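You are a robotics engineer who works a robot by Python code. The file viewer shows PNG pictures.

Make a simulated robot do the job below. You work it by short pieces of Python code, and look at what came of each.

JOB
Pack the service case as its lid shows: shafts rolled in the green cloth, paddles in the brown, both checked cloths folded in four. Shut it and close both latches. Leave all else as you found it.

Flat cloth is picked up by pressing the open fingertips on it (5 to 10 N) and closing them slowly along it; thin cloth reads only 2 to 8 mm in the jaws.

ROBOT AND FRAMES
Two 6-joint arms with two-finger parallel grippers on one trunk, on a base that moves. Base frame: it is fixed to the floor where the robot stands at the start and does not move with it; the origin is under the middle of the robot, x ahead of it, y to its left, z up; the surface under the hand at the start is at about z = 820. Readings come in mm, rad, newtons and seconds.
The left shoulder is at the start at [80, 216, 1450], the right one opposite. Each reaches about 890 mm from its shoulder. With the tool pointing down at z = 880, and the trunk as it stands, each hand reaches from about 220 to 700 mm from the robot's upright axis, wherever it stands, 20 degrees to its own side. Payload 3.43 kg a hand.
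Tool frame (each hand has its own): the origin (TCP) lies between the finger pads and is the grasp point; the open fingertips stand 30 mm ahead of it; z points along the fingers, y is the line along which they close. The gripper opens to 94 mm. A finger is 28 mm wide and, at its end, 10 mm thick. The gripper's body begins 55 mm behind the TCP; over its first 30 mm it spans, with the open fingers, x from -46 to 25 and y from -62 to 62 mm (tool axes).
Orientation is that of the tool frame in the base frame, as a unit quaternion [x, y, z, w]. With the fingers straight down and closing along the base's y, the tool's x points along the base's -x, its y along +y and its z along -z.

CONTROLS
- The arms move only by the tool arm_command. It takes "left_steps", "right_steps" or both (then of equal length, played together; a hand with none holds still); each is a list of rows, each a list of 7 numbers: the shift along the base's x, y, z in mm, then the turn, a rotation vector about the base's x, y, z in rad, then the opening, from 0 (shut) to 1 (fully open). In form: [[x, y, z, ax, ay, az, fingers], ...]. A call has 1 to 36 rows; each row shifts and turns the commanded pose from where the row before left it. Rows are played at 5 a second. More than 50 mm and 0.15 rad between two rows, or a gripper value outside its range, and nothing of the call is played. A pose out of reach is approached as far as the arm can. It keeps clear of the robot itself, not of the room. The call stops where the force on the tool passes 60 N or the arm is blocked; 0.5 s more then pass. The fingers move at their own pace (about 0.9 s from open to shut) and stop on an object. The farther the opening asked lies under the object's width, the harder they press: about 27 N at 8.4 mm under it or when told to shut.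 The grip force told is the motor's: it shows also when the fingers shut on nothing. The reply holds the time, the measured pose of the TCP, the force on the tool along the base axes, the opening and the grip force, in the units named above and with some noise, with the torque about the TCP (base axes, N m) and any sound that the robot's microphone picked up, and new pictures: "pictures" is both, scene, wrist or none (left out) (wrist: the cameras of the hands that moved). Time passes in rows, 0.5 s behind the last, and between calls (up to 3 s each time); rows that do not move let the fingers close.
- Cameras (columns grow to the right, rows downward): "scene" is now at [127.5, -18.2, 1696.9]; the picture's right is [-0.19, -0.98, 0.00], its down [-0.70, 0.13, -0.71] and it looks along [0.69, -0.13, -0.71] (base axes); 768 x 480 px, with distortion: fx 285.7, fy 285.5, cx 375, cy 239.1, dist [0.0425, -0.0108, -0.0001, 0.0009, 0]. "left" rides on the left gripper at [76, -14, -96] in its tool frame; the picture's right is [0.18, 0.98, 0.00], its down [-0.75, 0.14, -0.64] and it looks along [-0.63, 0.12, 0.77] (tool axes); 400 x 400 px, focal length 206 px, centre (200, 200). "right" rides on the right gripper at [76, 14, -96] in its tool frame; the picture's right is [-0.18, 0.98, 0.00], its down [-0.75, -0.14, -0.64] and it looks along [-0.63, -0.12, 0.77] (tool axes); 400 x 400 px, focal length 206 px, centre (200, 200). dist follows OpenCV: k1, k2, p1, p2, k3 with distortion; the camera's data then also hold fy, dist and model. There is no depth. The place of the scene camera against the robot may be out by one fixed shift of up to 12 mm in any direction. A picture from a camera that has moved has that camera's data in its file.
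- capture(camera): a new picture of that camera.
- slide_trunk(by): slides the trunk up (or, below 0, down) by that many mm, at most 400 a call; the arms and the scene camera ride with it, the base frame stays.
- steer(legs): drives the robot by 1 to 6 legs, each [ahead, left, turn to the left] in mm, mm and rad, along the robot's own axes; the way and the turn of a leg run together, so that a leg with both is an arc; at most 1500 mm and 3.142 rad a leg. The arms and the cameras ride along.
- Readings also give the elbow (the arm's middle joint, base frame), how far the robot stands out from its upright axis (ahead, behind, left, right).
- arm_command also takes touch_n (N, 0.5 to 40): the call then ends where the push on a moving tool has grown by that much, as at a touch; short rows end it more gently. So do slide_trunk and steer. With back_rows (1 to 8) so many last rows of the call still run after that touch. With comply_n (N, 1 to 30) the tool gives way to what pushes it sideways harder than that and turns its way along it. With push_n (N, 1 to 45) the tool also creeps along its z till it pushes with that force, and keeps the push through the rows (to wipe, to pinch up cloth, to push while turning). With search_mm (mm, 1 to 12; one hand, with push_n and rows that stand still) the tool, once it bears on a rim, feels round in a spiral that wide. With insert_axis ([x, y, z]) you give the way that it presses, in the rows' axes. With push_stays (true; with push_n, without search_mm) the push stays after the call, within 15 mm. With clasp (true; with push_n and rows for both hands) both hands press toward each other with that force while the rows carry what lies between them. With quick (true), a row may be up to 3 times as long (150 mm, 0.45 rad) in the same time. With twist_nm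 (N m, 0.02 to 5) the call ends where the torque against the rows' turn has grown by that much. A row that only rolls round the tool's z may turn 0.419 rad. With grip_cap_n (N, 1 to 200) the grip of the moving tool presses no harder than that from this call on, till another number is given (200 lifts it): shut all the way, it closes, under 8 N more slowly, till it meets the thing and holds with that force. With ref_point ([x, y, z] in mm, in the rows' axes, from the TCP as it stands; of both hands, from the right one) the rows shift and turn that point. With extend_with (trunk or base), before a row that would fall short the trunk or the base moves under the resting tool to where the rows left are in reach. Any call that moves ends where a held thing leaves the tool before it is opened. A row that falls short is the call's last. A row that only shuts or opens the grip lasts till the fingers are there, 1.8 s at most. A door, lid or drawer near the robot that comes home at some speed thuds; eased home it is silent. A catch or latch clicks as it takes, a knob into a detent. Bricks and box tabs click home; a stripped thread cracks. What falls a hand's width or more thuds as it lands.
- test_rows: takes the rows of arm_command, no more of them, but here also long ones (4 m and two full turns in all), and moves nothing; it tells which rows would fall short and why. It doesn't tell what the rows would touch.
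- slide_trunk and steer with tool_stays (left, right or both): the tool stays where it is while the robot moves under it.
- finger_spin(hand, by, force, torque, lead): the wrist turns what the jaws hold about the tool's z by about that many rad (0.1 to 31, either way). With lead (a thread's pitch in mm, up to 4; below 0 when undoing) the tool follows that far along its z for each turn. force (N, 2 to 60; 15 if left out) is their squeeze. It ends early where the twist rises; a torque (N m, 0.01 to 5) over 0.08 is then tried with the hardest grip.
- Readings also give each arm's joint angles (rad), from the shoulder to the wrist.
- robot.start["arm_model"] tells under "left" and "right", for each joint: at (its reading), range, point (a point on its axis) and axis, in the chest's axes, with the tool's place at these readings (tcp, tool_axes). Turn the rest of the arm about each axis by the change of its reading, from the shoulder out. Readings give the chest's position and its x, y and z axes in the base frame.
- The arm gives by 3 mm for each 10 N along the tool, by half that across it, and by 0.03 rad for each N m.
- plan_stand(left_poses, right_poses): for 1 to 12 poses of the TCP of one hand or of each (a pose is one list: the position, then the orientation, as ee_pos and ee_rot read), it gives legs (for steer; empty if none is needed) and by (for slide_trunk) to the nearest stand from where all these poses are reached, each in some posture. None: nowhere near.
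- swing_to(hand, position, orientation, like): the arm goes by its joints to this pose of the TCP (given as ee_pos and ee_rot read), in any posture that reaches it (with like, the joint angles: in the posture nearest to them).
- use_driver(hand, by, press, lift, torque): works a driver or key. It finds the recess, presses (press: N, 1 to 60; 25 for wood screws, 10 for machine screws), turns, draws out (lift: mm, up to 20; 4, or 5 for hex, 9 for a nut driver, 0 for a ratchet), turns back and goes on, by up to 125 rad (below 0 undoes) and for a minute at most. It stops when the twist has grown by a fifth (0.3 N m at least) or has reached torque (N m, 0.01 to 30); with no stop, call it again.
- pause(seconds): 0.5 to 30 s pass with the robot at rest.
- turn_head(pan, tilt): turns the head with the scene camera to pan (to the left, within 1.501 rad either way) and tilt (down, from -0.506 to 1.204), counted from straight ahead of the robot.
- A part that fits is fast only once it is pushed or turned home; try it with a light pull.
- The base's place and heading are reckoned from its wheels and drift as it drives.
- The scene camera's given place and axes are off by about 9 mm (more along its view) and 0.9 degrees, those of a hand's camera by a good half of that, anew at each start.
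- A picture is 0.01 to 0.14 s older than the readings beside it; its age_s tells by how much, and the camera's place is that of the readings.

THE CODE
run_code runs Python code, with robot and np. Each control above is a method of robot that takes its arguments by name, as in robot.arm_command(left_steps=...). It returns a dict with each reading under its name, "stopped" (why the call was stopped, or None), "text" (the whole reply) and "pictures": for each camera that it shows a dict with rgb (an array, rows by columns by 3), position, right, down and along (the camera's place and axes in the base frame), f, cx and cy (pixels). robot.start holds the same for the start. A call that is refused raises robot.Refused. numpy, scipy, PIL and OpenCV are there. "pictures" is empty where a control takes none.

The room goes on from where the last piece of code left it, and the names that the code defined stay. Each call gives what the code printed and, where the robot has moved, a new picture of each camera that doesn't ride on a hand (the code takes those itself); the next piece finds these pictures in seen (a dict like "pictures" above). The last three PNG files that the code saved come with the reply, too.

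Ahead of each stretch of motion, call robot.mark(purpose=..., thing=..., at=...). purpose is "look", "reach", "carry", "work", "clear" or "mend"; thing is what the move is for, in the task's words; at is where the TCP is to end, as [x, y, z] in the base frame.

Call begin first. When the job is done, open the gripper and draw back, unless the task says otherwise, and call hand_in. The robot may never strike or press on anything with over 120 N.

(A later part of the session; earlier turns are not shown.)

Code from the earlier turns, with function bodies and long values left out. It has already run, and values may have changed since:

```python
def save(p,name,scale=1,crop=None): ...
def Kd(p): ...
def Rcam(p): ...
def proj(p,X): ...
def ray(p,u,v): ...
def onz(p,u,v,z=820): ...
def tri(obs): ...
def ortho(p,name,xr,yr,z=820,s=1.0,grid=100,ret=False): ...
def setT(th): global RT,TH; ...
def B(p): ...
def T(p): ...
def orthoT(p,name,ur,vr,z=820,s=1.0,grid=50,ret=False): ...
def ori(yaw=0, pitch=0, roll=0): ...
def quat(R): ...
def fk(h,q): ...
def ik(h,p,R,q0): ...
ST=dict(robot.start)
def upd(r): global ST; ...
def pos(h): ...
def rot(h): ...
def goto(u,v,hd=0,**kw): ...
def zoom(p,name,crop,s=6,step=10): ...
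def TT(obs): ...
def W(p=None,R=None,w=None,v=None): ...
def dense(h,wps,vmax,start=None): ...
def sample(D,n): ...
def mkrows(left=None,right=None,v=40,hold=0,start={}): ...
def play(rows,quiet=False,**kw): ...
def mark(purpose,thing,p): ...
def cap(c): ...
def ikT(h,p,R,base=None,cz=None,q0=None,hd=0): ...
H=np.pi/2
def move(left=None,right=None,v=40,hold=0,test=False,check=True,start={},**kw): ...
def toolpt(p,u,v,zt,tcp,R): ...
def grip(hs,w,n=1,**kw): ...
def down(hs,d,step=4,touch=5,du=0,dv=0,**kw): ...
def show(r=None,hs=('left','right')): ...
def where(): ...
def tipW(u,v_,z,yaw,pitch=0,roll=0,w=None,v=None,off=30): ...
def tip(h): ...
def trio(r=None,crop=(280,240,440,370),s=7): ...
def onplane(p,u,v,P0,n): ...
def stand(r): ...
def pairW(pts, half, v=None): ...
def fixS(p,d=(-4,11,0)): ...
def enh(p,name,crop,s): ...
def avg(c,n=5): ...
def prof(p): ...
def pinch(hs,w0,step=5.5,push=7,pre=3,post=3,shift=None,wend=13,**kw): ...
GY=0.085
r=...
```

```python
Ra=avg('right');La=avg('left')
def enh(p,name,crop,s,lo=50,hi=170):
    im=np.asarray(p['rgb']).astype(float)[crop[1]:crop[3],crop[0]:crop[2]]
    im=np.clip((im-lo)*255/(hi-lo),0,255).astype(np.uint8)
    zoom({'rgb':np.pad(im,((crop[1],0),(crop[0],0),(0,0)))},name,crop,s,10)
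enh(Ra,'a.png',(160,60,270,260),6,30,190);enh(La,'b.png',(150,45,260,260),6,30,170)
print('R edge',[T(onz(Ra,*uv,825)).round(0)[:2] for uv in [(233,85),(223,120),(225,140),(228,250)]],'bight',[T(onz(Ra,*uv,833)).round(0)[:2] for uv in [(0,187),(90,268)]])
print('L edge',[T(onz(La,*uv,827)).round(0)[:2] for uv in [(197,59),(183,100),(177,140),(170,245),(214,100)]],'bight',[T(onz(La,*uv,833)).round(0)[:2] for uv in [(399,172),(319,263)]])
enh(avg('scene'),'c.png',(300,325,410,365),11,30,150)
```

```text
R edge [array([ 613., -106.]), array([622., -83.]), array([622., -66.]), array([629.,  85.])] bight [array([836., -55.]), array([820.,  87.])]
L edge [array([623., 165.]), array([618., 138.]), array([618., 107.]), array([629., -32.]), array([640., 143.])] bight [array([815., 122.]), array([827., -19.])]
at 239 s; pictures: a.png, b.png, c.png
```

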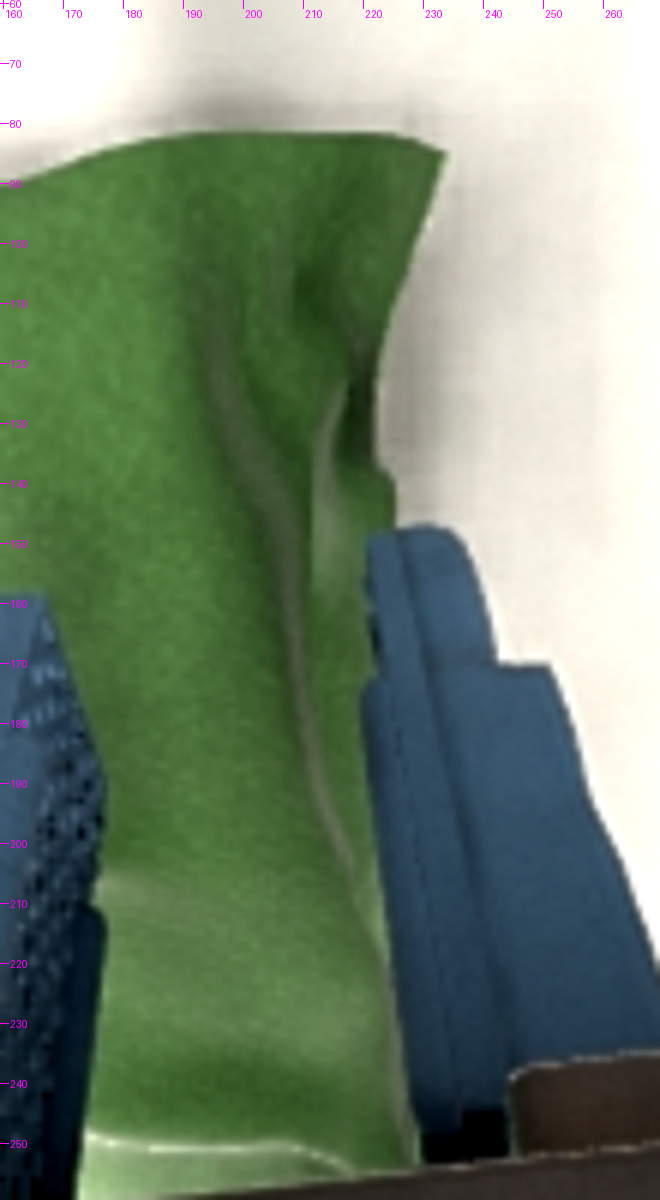

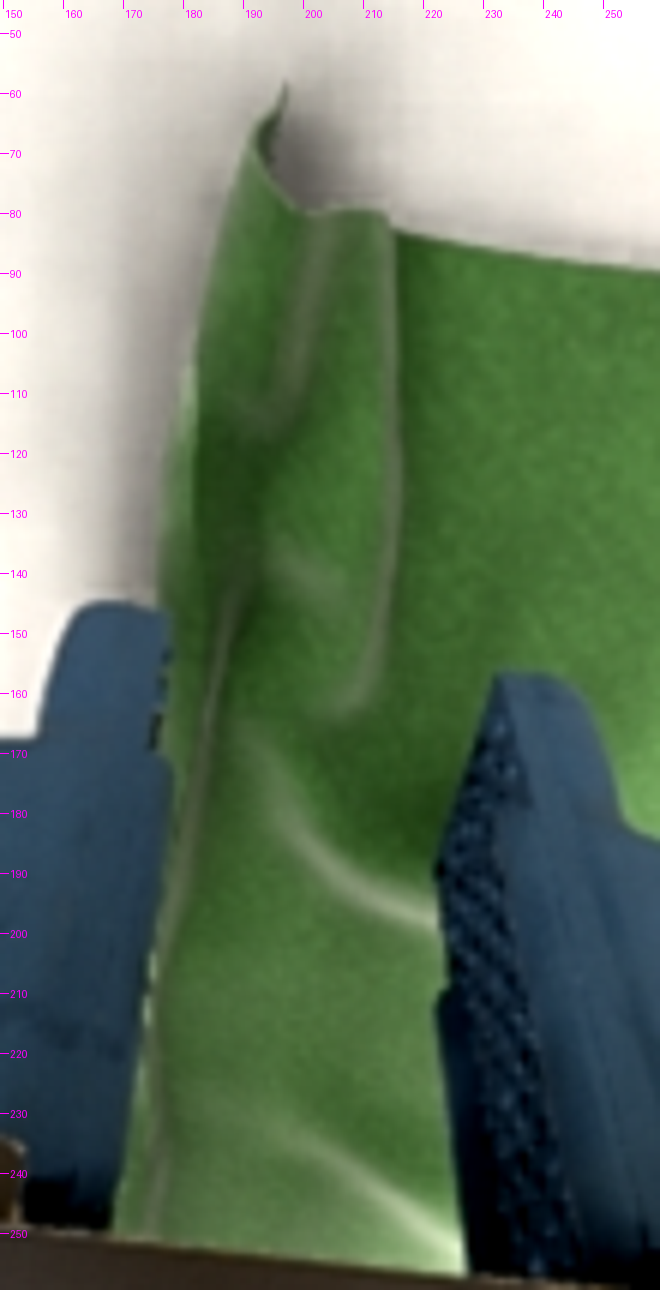

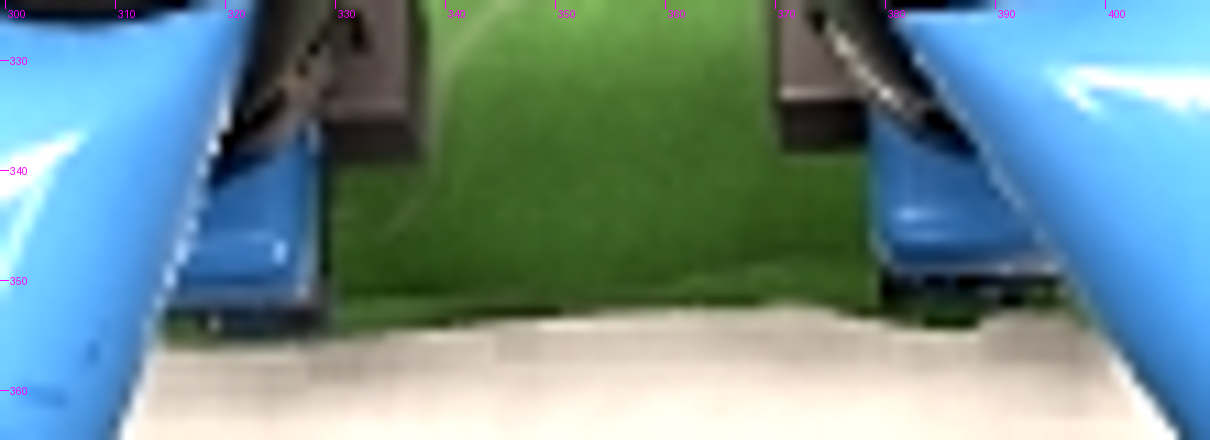

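```python
r=move(right=[W((622,-62,880),w=34),W((620,-62,855),ori(H+0.03),v=10)],left=[W((617,106,880),w=34),W((615,106,855),ori(-H+0.03),v=10)],v=15,pictures='wrist')
zoom(r['pictures']['right'],'d.png',(0,0,400,280),3,20)
mark('work','green cloth: pinch the near edge',(630,-62,852))
r=pinch(['left','right'],34,shift=(9,0),pictures='wrist')
Ra,La,Sa=trio(r,(270,250,450,390),6)
```

```text
left uvz [615.  106.3 854.8] z [ 0.  0. -1.] y [1.   0.03 0.  ] F [ 0.3 -0.3 -0.1] w 33.9 g 0.2 q [-0.28 -0.29  0.    1.87 -0.   -1.59 -1.26]
right uvz [619.6 -62.6 855.3] z [ 0.  0. -1.] y [-1.   -0.03 -0.  ] F [-0.7  2.3 -1.6] w 33.2 g 0.0 q [-0.66 -0.12  0.    1.72  0.   -1.61 -0.94]
left uvz [622.5 105.4 851.3] z [ 0. -0. -1.] y [1.   0.02 0.  ] F [-2.5 -1.7  7.4] w 7.0 g 10.5 q [-0.27 -0.26  0.    1.84  0.   -1.58 -1.27]
right uvz [628.5 -61.7 851.1] z [ 0.01  0.   -1.  ] y [-1.   -0.03 -0.01] F [-1.3 -0.   5.8] w 6.6 g 12.8 q [-0.65 -0.09  0.    1.69 -0.   -1.59 -0.96]
at 248 s; pictures: scene, a.png, b.png, c.png
```

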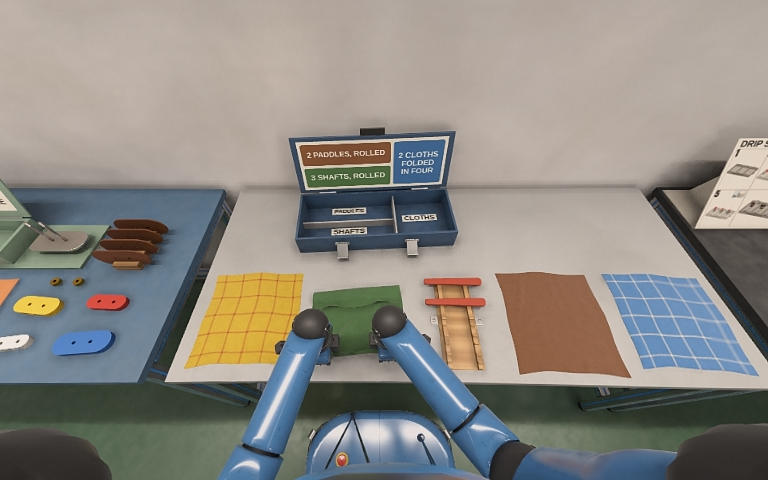

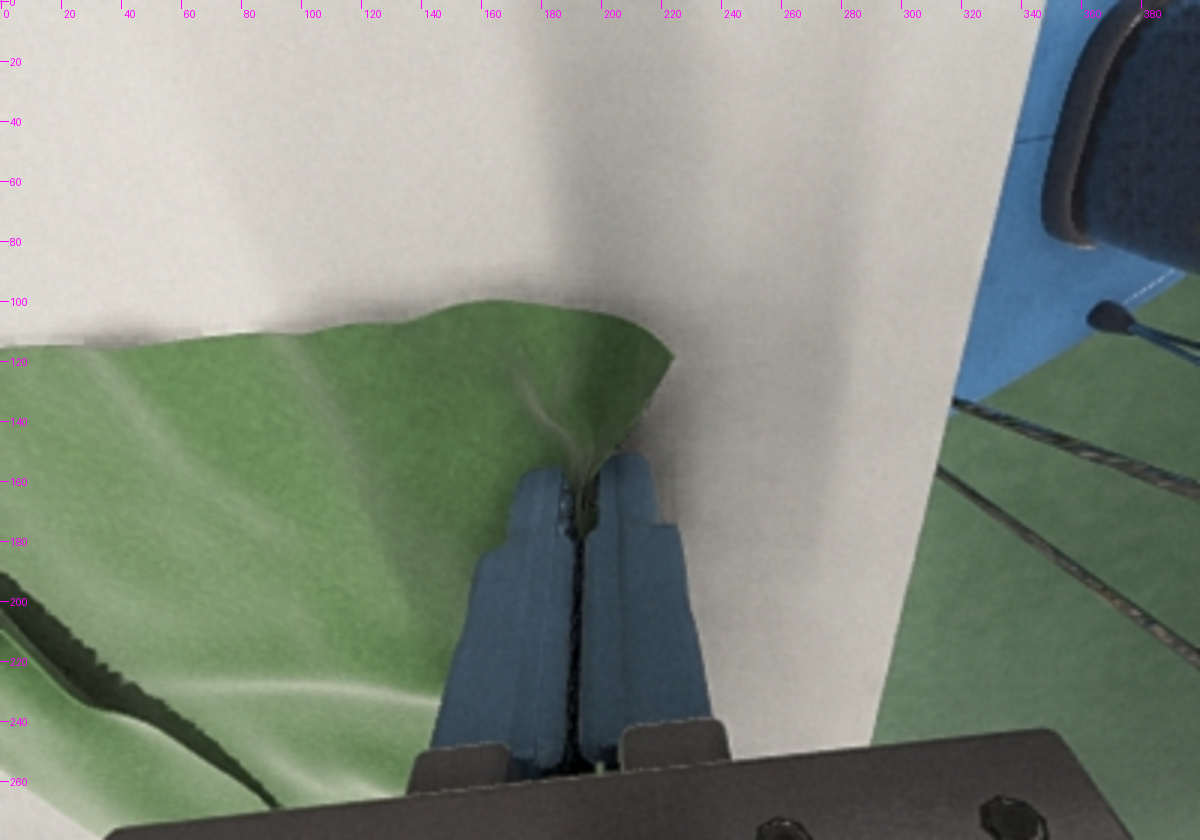

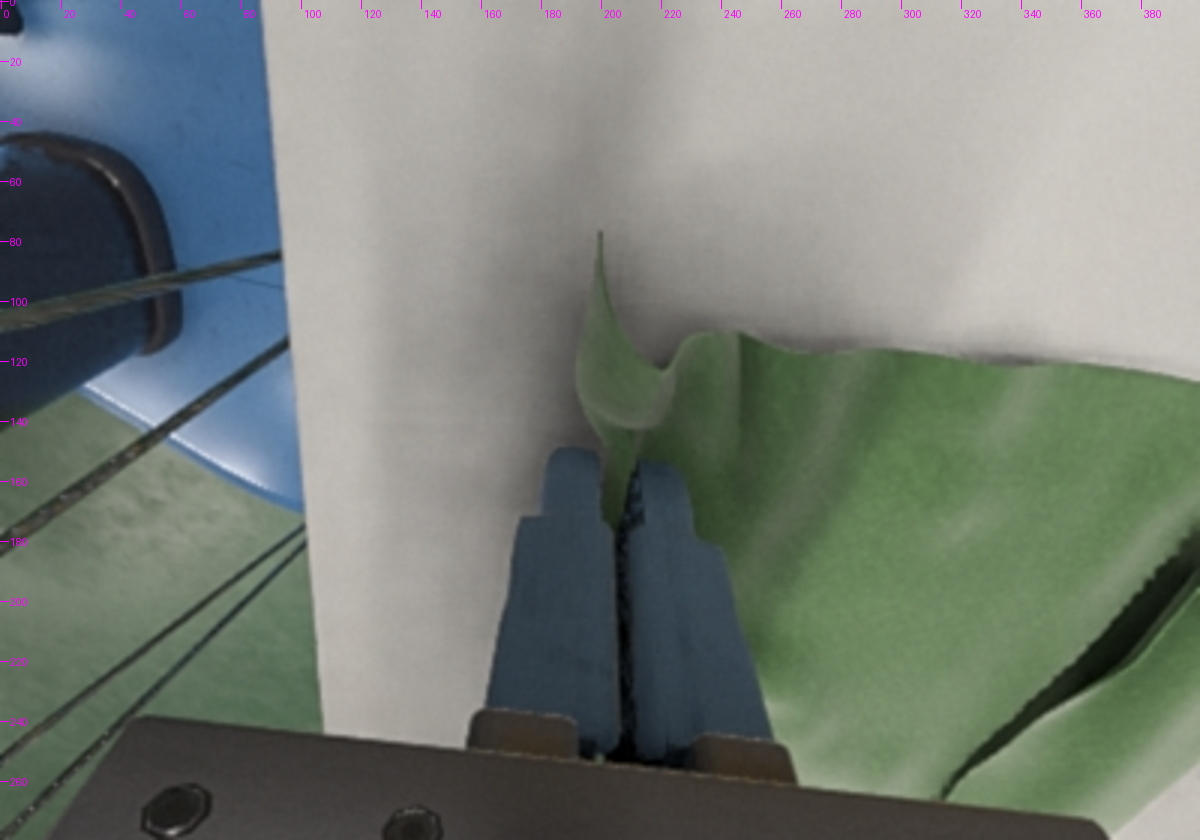

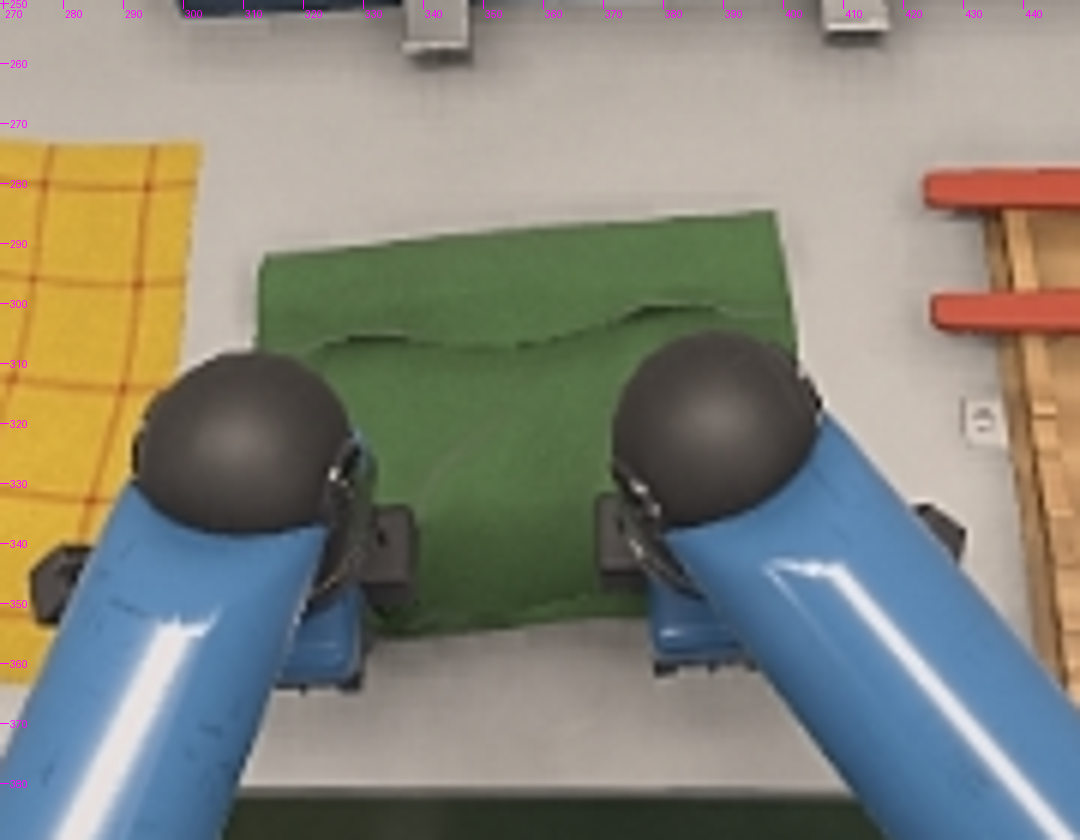

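```python
mark('work','green cloth: wind the long end round the shafts',(915,-47,895))
r=move(**pairW([(634,22,850,0.04,0,None,14),(680,25,905,0.06,0.05),(770,29,930,0.09,0.15),(860,33,912,0.11,0.28),(915,36,872,0.13,0.35,None,14)],84),v=22,pictures='wrist')
Ra,La,Sa=trio(r,(270,230,450,350),6)
```

```text
left uvz [895.1 118.5 897.1] z [ 0.34  0.04 -0.94] y [0.93 0.12 0.34] F [-1.7 -2.6 -0.1] w 2.1 g 26.7 q [-0.14  0.29  0.    1.33 -0.09 -1.28 -1.28]
right uvz [915.6 -49.1 895.9] z [ 0.33  0.04 -0.94] y [-0.93 -0.12 -0.34] F [ 1.3  1.2 -2.4] w 2.1 g 26.9 q [-0.4   0.48  0.    1.03 -0.1  -1.18 -1.28]
at 253 s; pictures: scene, a.png, b.png, c.png
```

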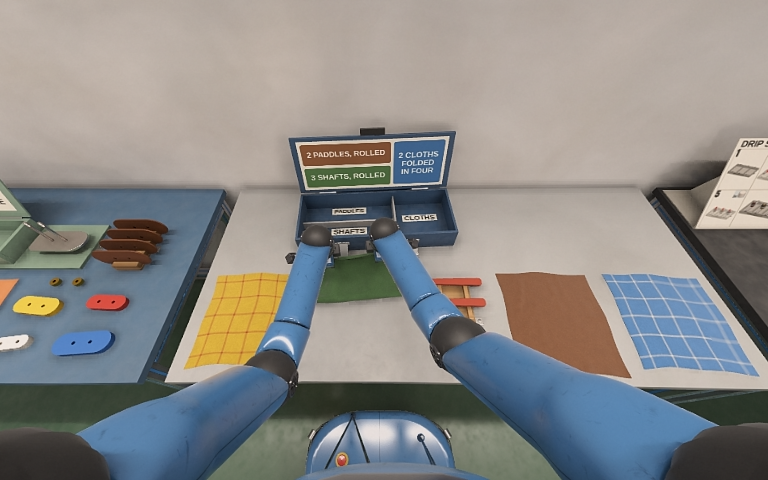

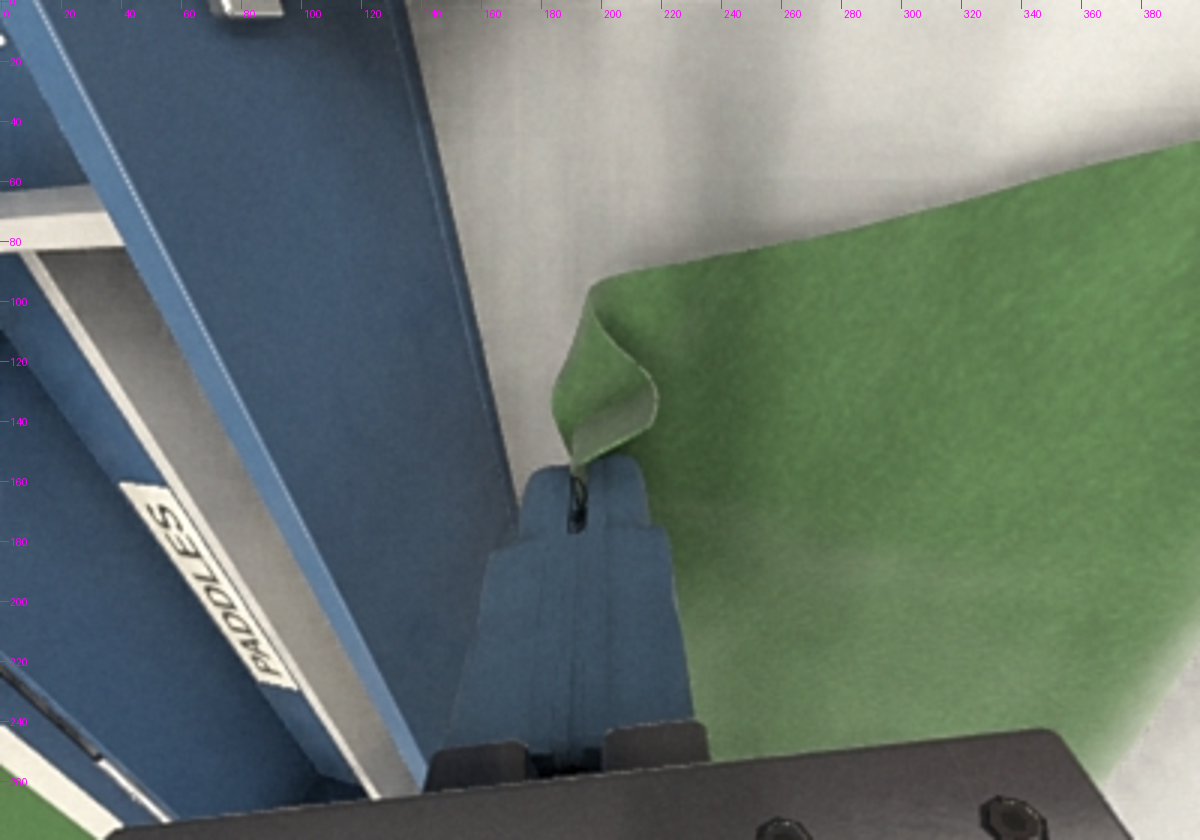

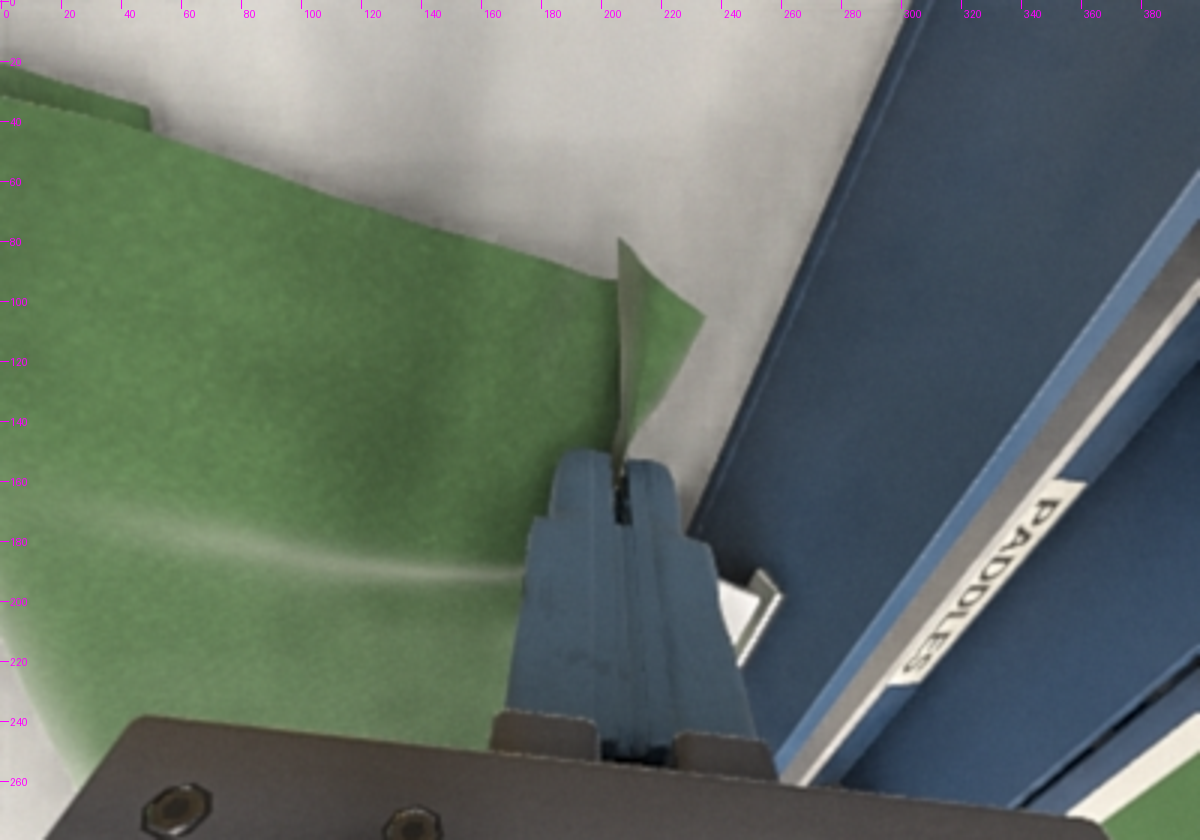

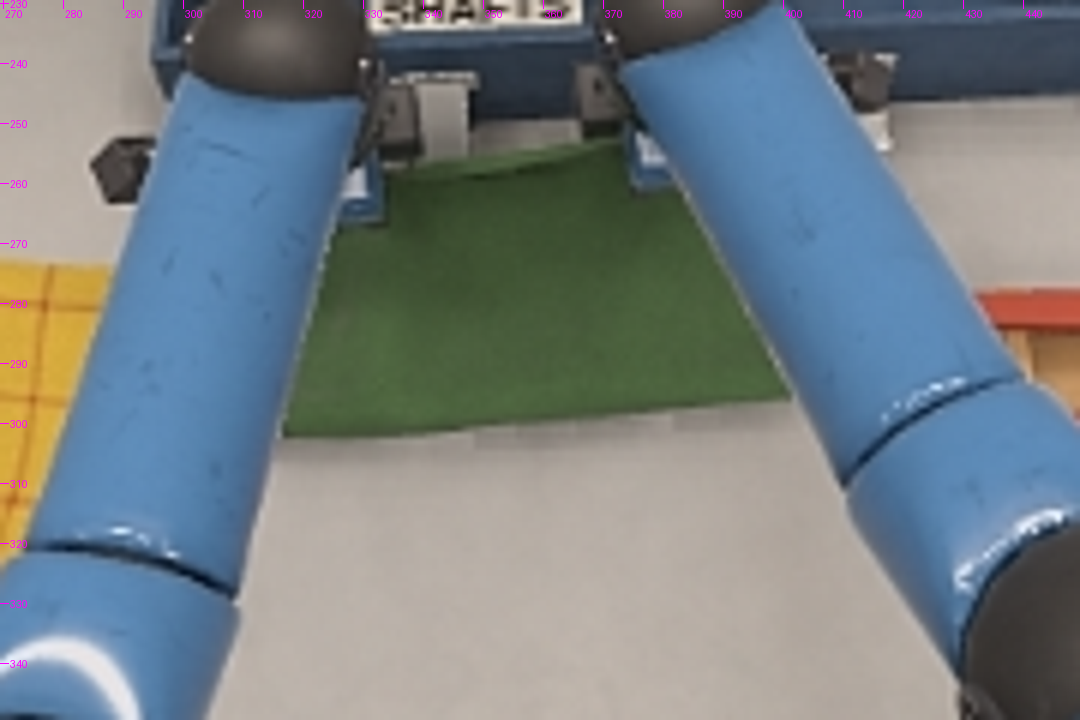

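```python
r=move(**pairW([(914,36,846,0.13,0.35)],84),v=9)
mark('clear','green cloth: long end',(900,-47,915))
grip(['left','right'],18,2)
mark('reach','shaft roll: its two ends',(815,-88,856))
r=move(**pairW([(910,36,885,0.13,0.3,18,14)],84))
r=move(**pairW([(850,32,885,0.11,0.12,60),(803,29,866,0.1,0,80,16)],116),v=22,pictures='wrist')
Ra,La,Sa=trio(r,(270,230,450,350),6)
orthoT(Ra,'a.png',(740,920),(-150,30),830,4.5,10);orthoT(La,'b.png',(740,920),(30,210),830,4.5,10)
```

```text
left uvz [892.9 117.6 873.9] z [ 0.34  0.04 -0.94] y [0.93 0.12 0.35] F [-1.1 -4.6  1.5] w 2.1 g 27.0 q [-0.14  0.28  0.    1.26 -0.1  -1.2  -1.27]
right uvz [915.6 -48.7 874.3] z [ 0.34  0.05 -0.94] y [-0.93 -0.13 -0.34] F [ 1.6  0.3 -0.8] w 2.1 g 27.2 q [-0.4   0.49  0.    0.94 -0.1  -1.1  -1.28]
left uvz [893.2 117.8 874.2] z [ 0.34  0.04 -0.94] y [0.93 0.12 0.35] F [-3.6 -4.   0.5] w 18.2 g 0.0 q [-0.14  0.29  0.    1.26 -0.1  -1.2  -1.27]
right uvz [914.8 -48.8 874.5] z [ 0.34  0.05 -0.94] y [-0.93 -0.13 -0.34] F [ 0.3  0.3 -0.6] w 18.2 g 0.0 q [-0.4   0.49  0.    0.94 -0.1  -1.1  -1.28]
left uvz [889.8 118.5 912.9] z [ 0.3   0.04 -0.95] y [0.95 0.12 0.3 ] F [-0.4 -2.4 -0.7] w 18.2 g 0.0 q [-0.14  0.3   0.    1.38 -0.09 -1.38 -1.29]
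right uvz [911.7 -48.5 913.5] z [ 0.3   0.04 -0.95] y [-0.95 -0.12 -0.3 ] F [ 0.5  0.9 -1.2] w 18.2 g 0.0 q [-0.4   0.48  0.    1.09 -0.08 -1.28 -1.29]
left uvz [791.7 144.1 896.4] z [-0.  0. -1.] y [ 0.99  0.1  -0.  ] F [-0.1 -5.1 -0.6] w 79.4 g 0.1 q [-0.07  0.18  0.    1.52 -0.   -1.7  -1.39]
right uvz [815.  -86.7 895.7] z [ 0.  0. -1.] y [-0.99 -0.1  -0.  ] F [0.8 1.  0.4] w 79.8 g 0.1 q [-0.37  0.34  0.    1.29  0.   -1.63 -1.31]
at 261 s; pictures: scene, c.png, a.png, b.png
```

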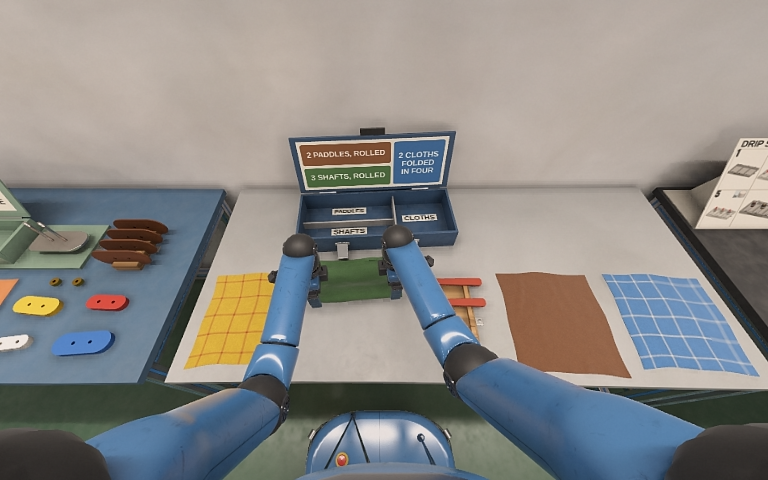

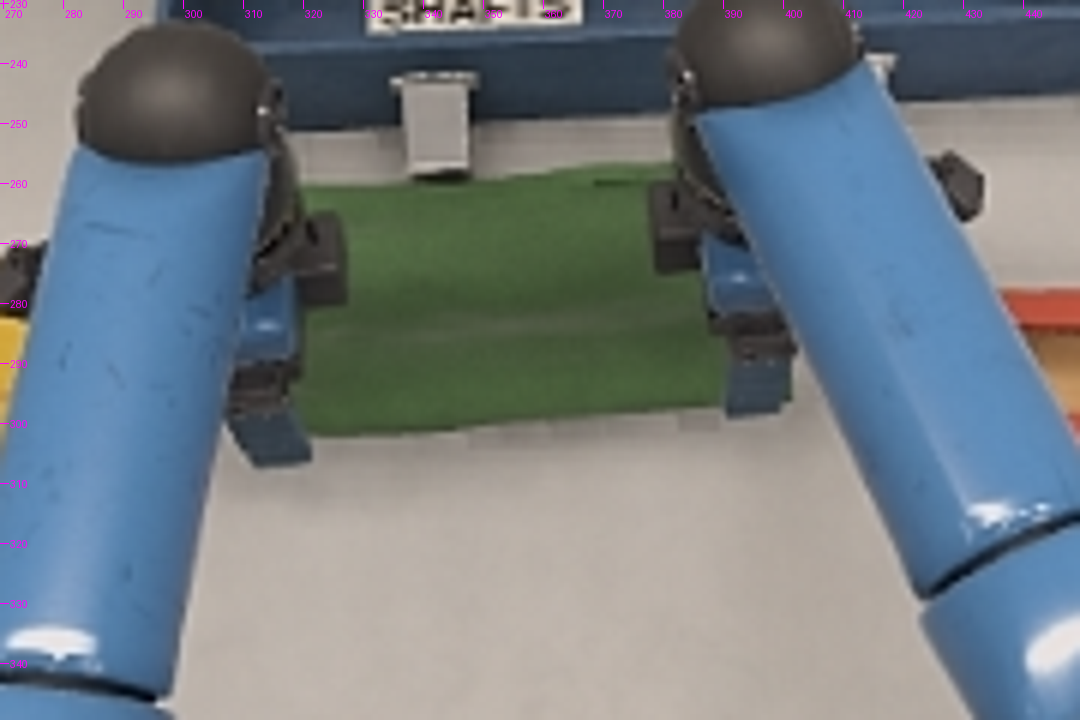

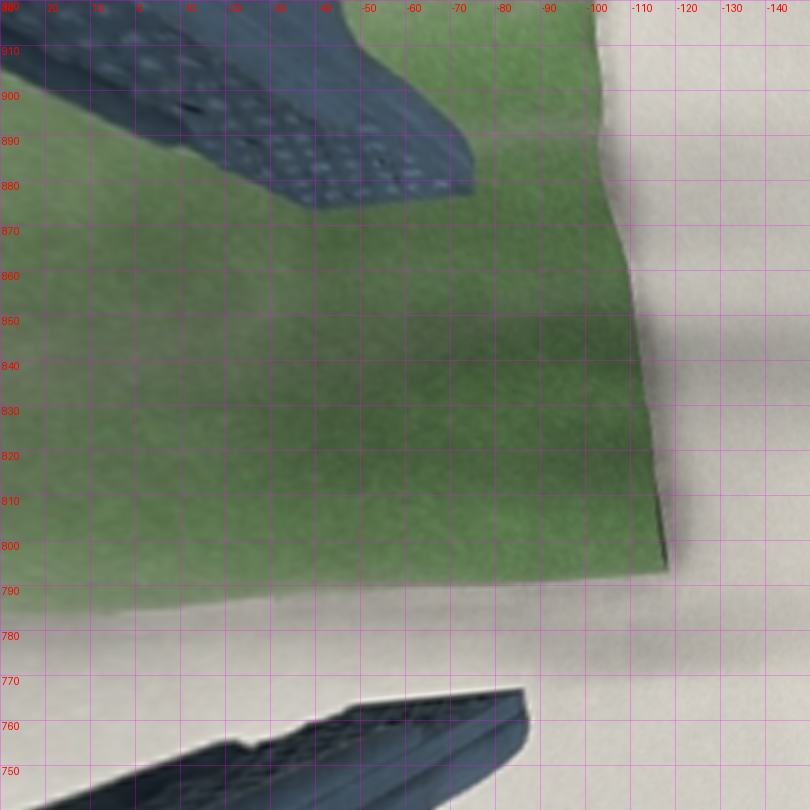

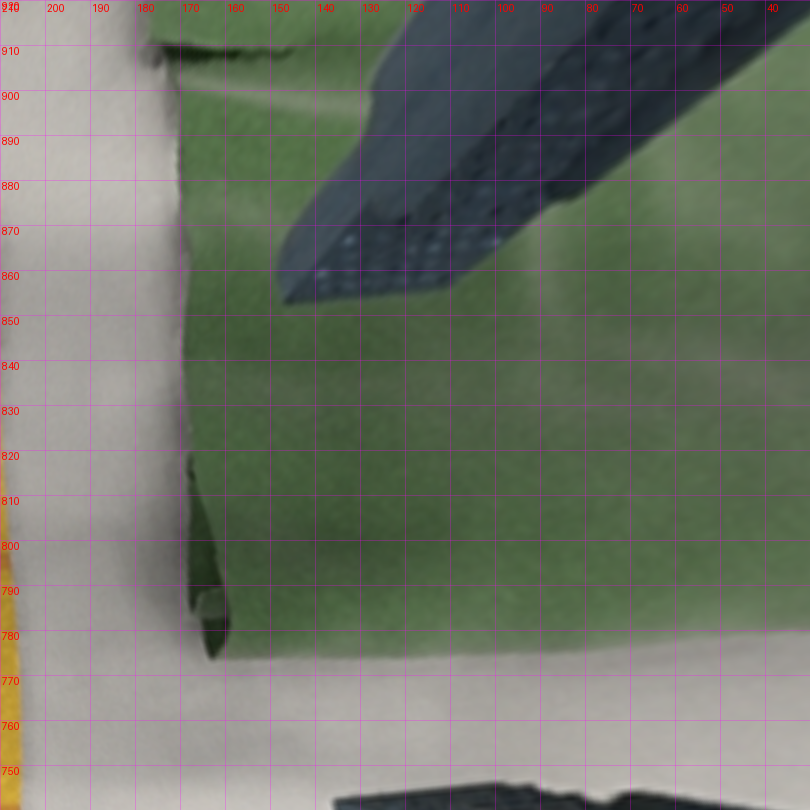

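```python
r=move(right=[W((814,-87,875),w=68),W((814,-87,856),ori(H+0.08),w=68,v=7)],left=[W((797.5,147,875),w=68),W((797.5,147,856),ori(-H+0.08),w=68,v=7)],v=14,pictures='wrist')
assert pos('right')[2]<858 and pos('left')[2]<858
mark('work','shaft roll: pinch its ends',(814,-87,852))
rows=[[0,0,0,0,0,0,w/94] for w in [68]*3+list(np.linspace(62,16,9))+[16]]
r=play({'left_steps':rows,'right_steps':rows},push_n=7,pictures='wrist')
zoom(r['pictures']['right'],'d.png',(140,100,260,220),7,10)
r=grip(['left','right'],0,1,pictures='wrist')
zoom(r['pictures']['right'],'a.png',(120,90,280,230),6,10);zoom(r['pictures']['left'],'b.png',(120,90,280,230),6,10)
```

```text
left uvz [797.4 147.4 855.8] z [-0.   -0.01 -1.  ] y [ 1.    0.08 -0.01] F [-1.2 -4.2  0.4] w 67.5 g 0.1 q [-0.06  0.2   0.    1.36  0.01 -1.56 -1.43]
right uvz [814.1 -86.7 856.3] z [-0.   -0.01 -1.  ] y [-1.   -0.08  0.  ] F [-0.2  1.6 -1. ] w 67.5 g 0.1 q [-0.37  0.35  0.    1.14 -0.   -1.5  -1.29]
left uvz [799.1 146.3 851.2] z [ 0.  0. -1.] y [1.   0.07 0.  ] F [-0.5 -3.2  7.3] w 15.7 g 2.6 q [-0.07  0.21  0.    1.34 -0.   -1.54 -1.43]
right uvz [815.9 -86.2 851.2] z [ 0.01  0.   -1.  ] y [-1.   -0.08 -0.01] F [1.  1.3 7.9] w 15.7 g 1.3 q [-0.37  0.36  0.    1.12 -0.   -1.47 -1.29]
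left uvz [798.7 145.2 851.3] z [ 0.01 -0.01 -1.  ] y [1.   0.07 0.01] F [-0.4 -4.6  5.3] w 4.5 g 27.2 q [-0.06  0.2   0.    1.34  0.   -1.54 -1.43]
right uvz [815.3 -85.3 851.3] z [ 0.  0. -1.] y [-1.   -0.08 -0.  ] F [1.9 2.2 6.4] w 6.3 g 20.5 q [-0.37  0.36  0.    1.11  0.   -1.47 -1.29]
at 268 s; pictures: scene, d.png, a.png, b.png
```

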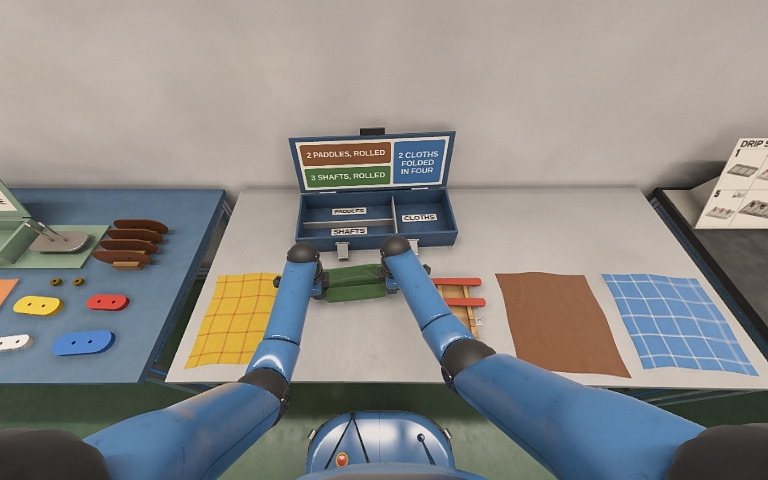

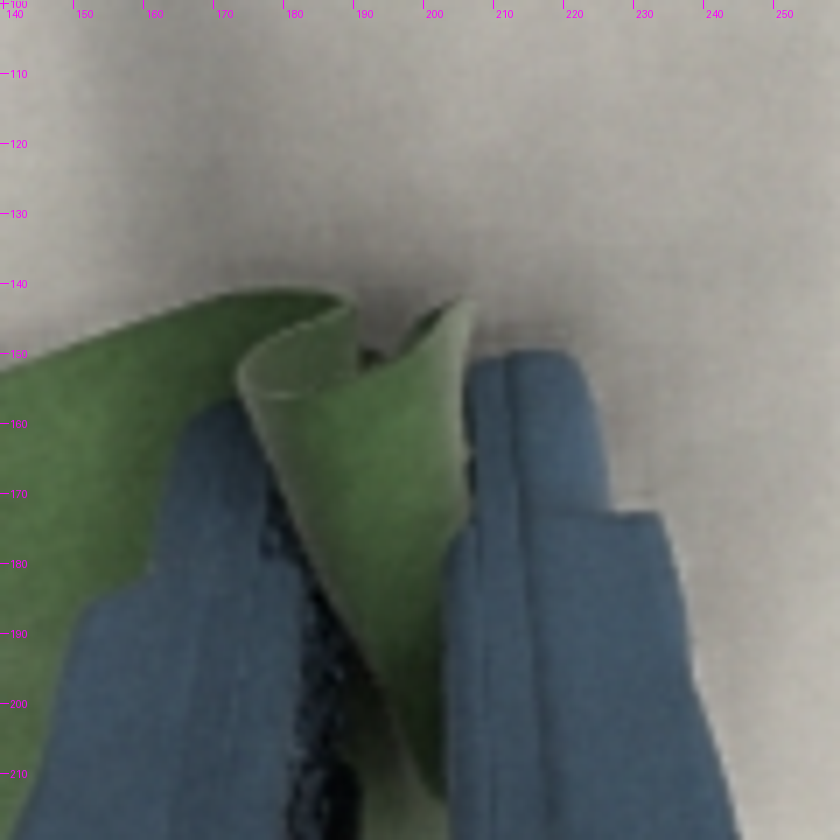

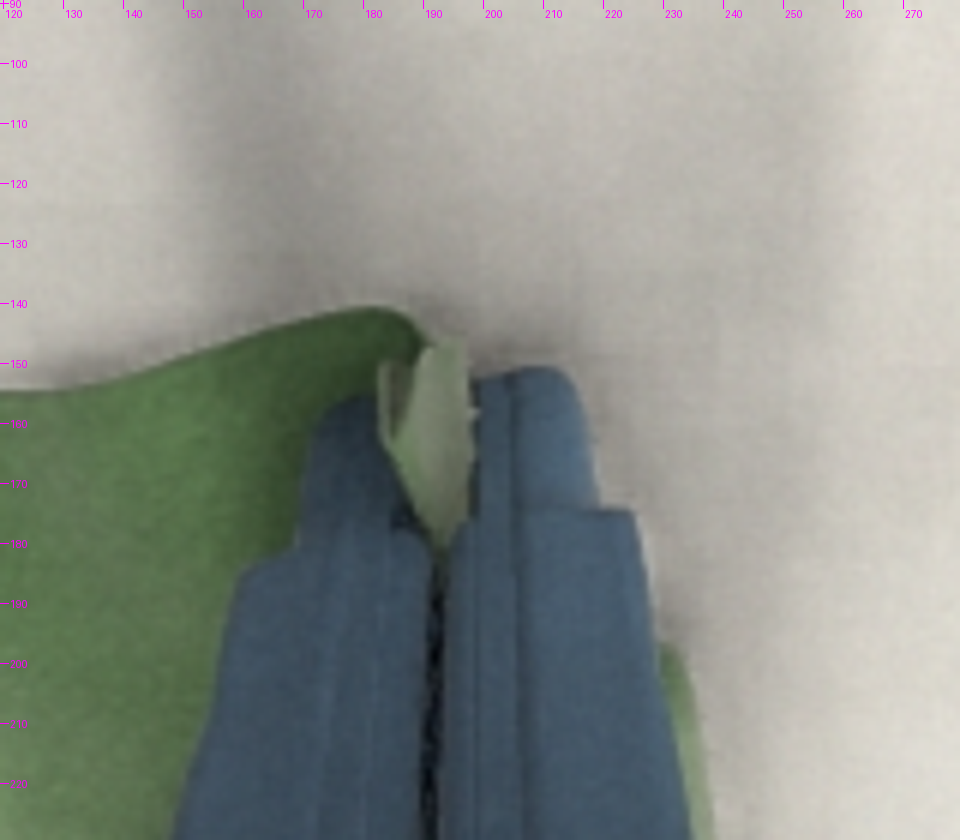

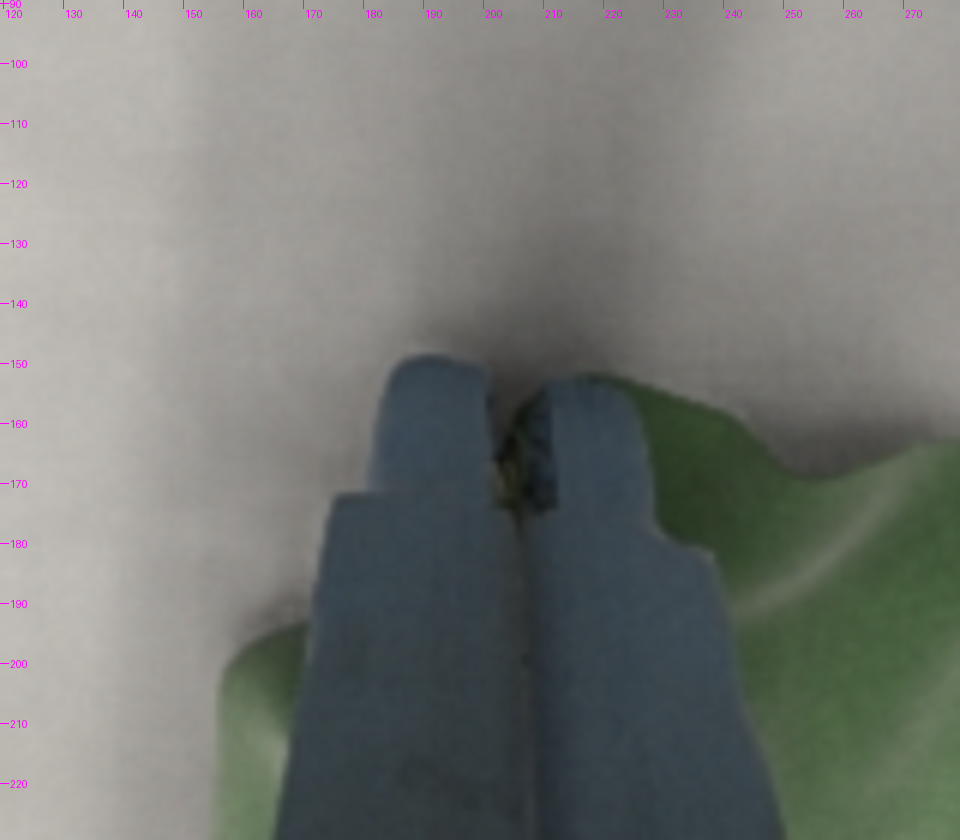

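```python
mark('carry','shaft roll',(1023,-45,862))
pl,pr=pos('left'),pos('right')
r=move(left=[W(pl+[0,0,32])],right=[W(pr+[0,0,32])],v=6,hold=4,pictures='wrist')
print(ST['left_mean force'],ST['right_mean force'])
Ra,La,Sa=trio(r,(290,245,420,325),9)
```

```text
left uvz [797.9 146.7 878.3] z [-0. -0. -1.] y [ 1.    0.07 -0.  ] F [-0.7 -4.8 -2.5] w 4.5 g 27.2 q [-0.06  0.19  0.    1.44  0.   -1.63 -1.43]
right uvz [814.4 -86.3 878.5] z [-0.   -0.01 -1.  ] y [-1.   -0.08  0.01] F [-0.4 -0.1 -3.6] w 5.9 g 20.8 q [-0.37  0.34  0.    1.23 -0.   -1.58 -1.29]
[1.08, -4.92, -2.99] [-0.72, 0.17, -3.4]
at 271 s; pictures: scene, a.png, b.png, c.png
```

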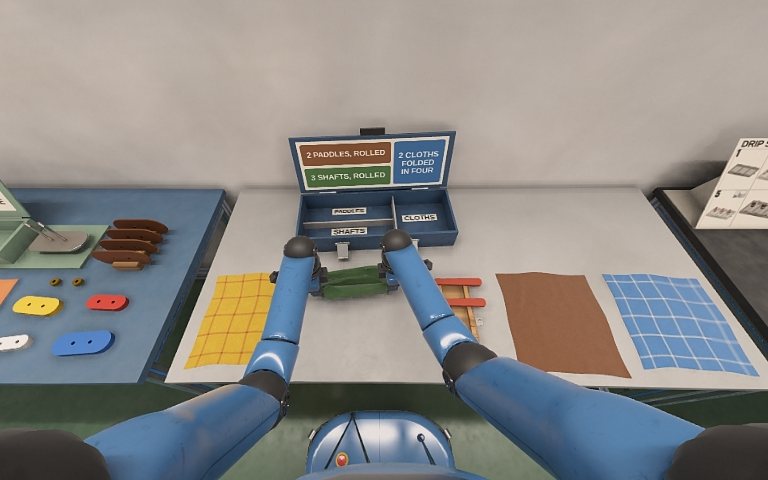

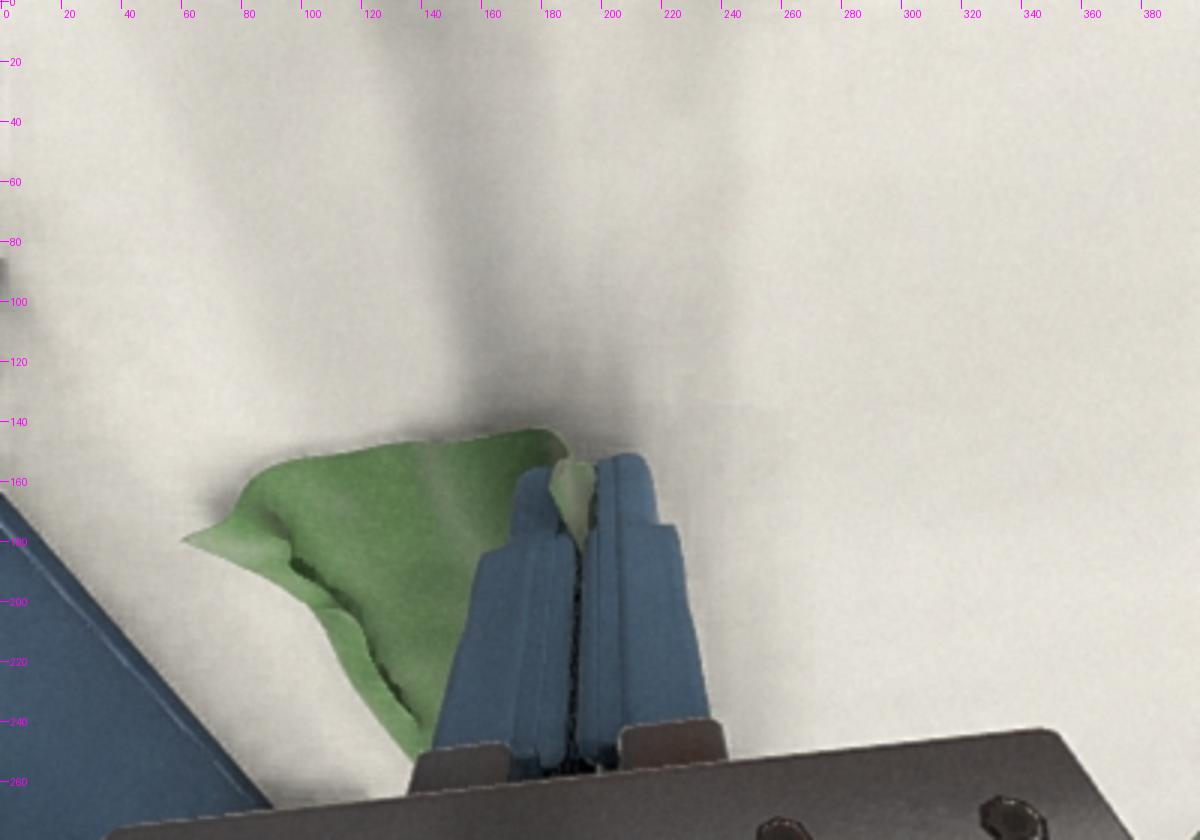

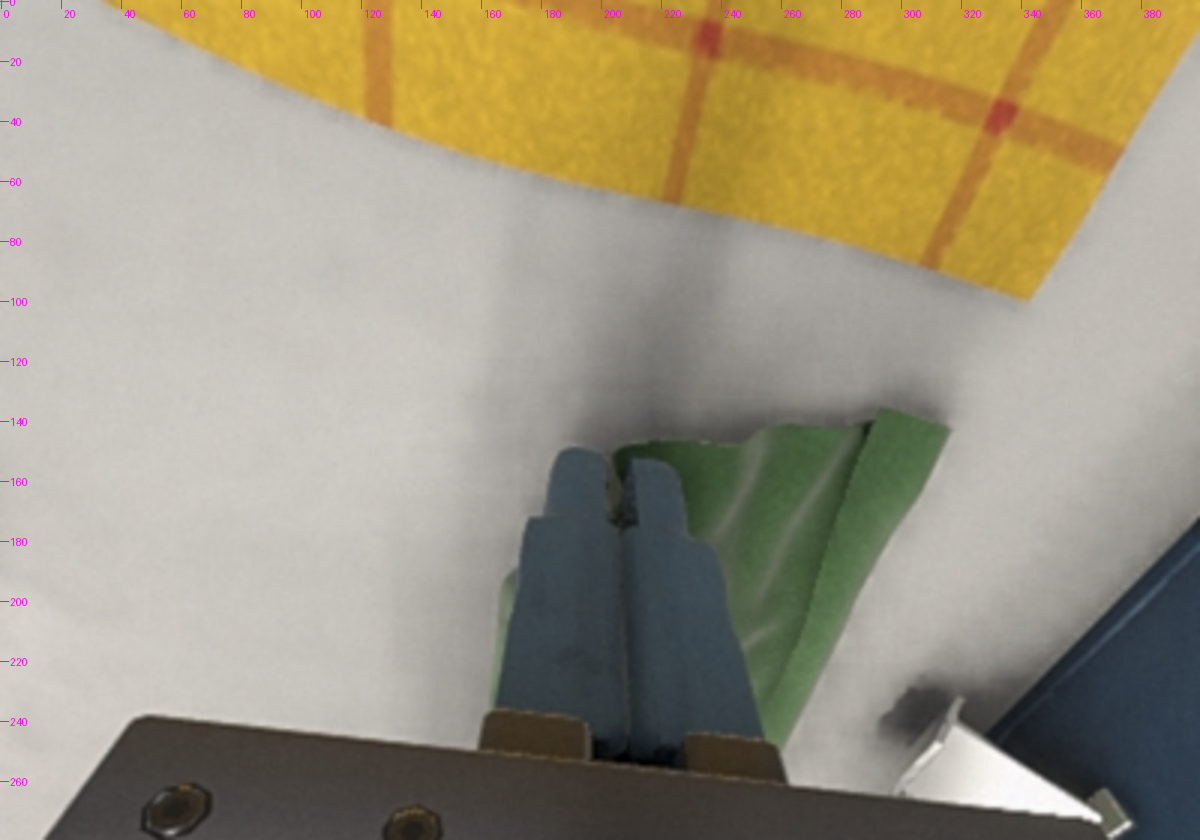

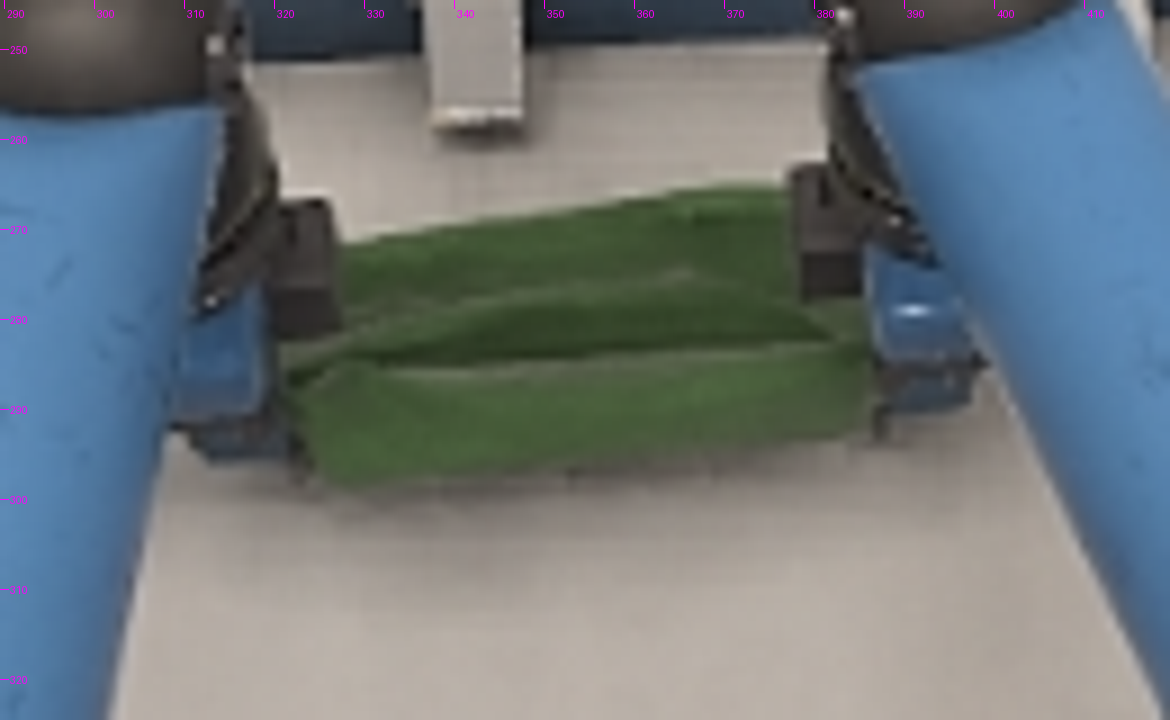

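```python
Sa=cap('scene'); Ra=cap('right'); La=cap('left')
from PIL import Image
Image.fromarray(np.hstack([La['rgb'],Ra['rgb']])).resize((1600,800),Image.LANCZOS).save('lr.png')
zoom(Sa,'s.png',(180,60,560,340),3,50)
where()
```

```text
base [292. -40.] -0.001 chest z 1449.4 t 270.5
at 274 s; pictures: lr.png, s.png
```

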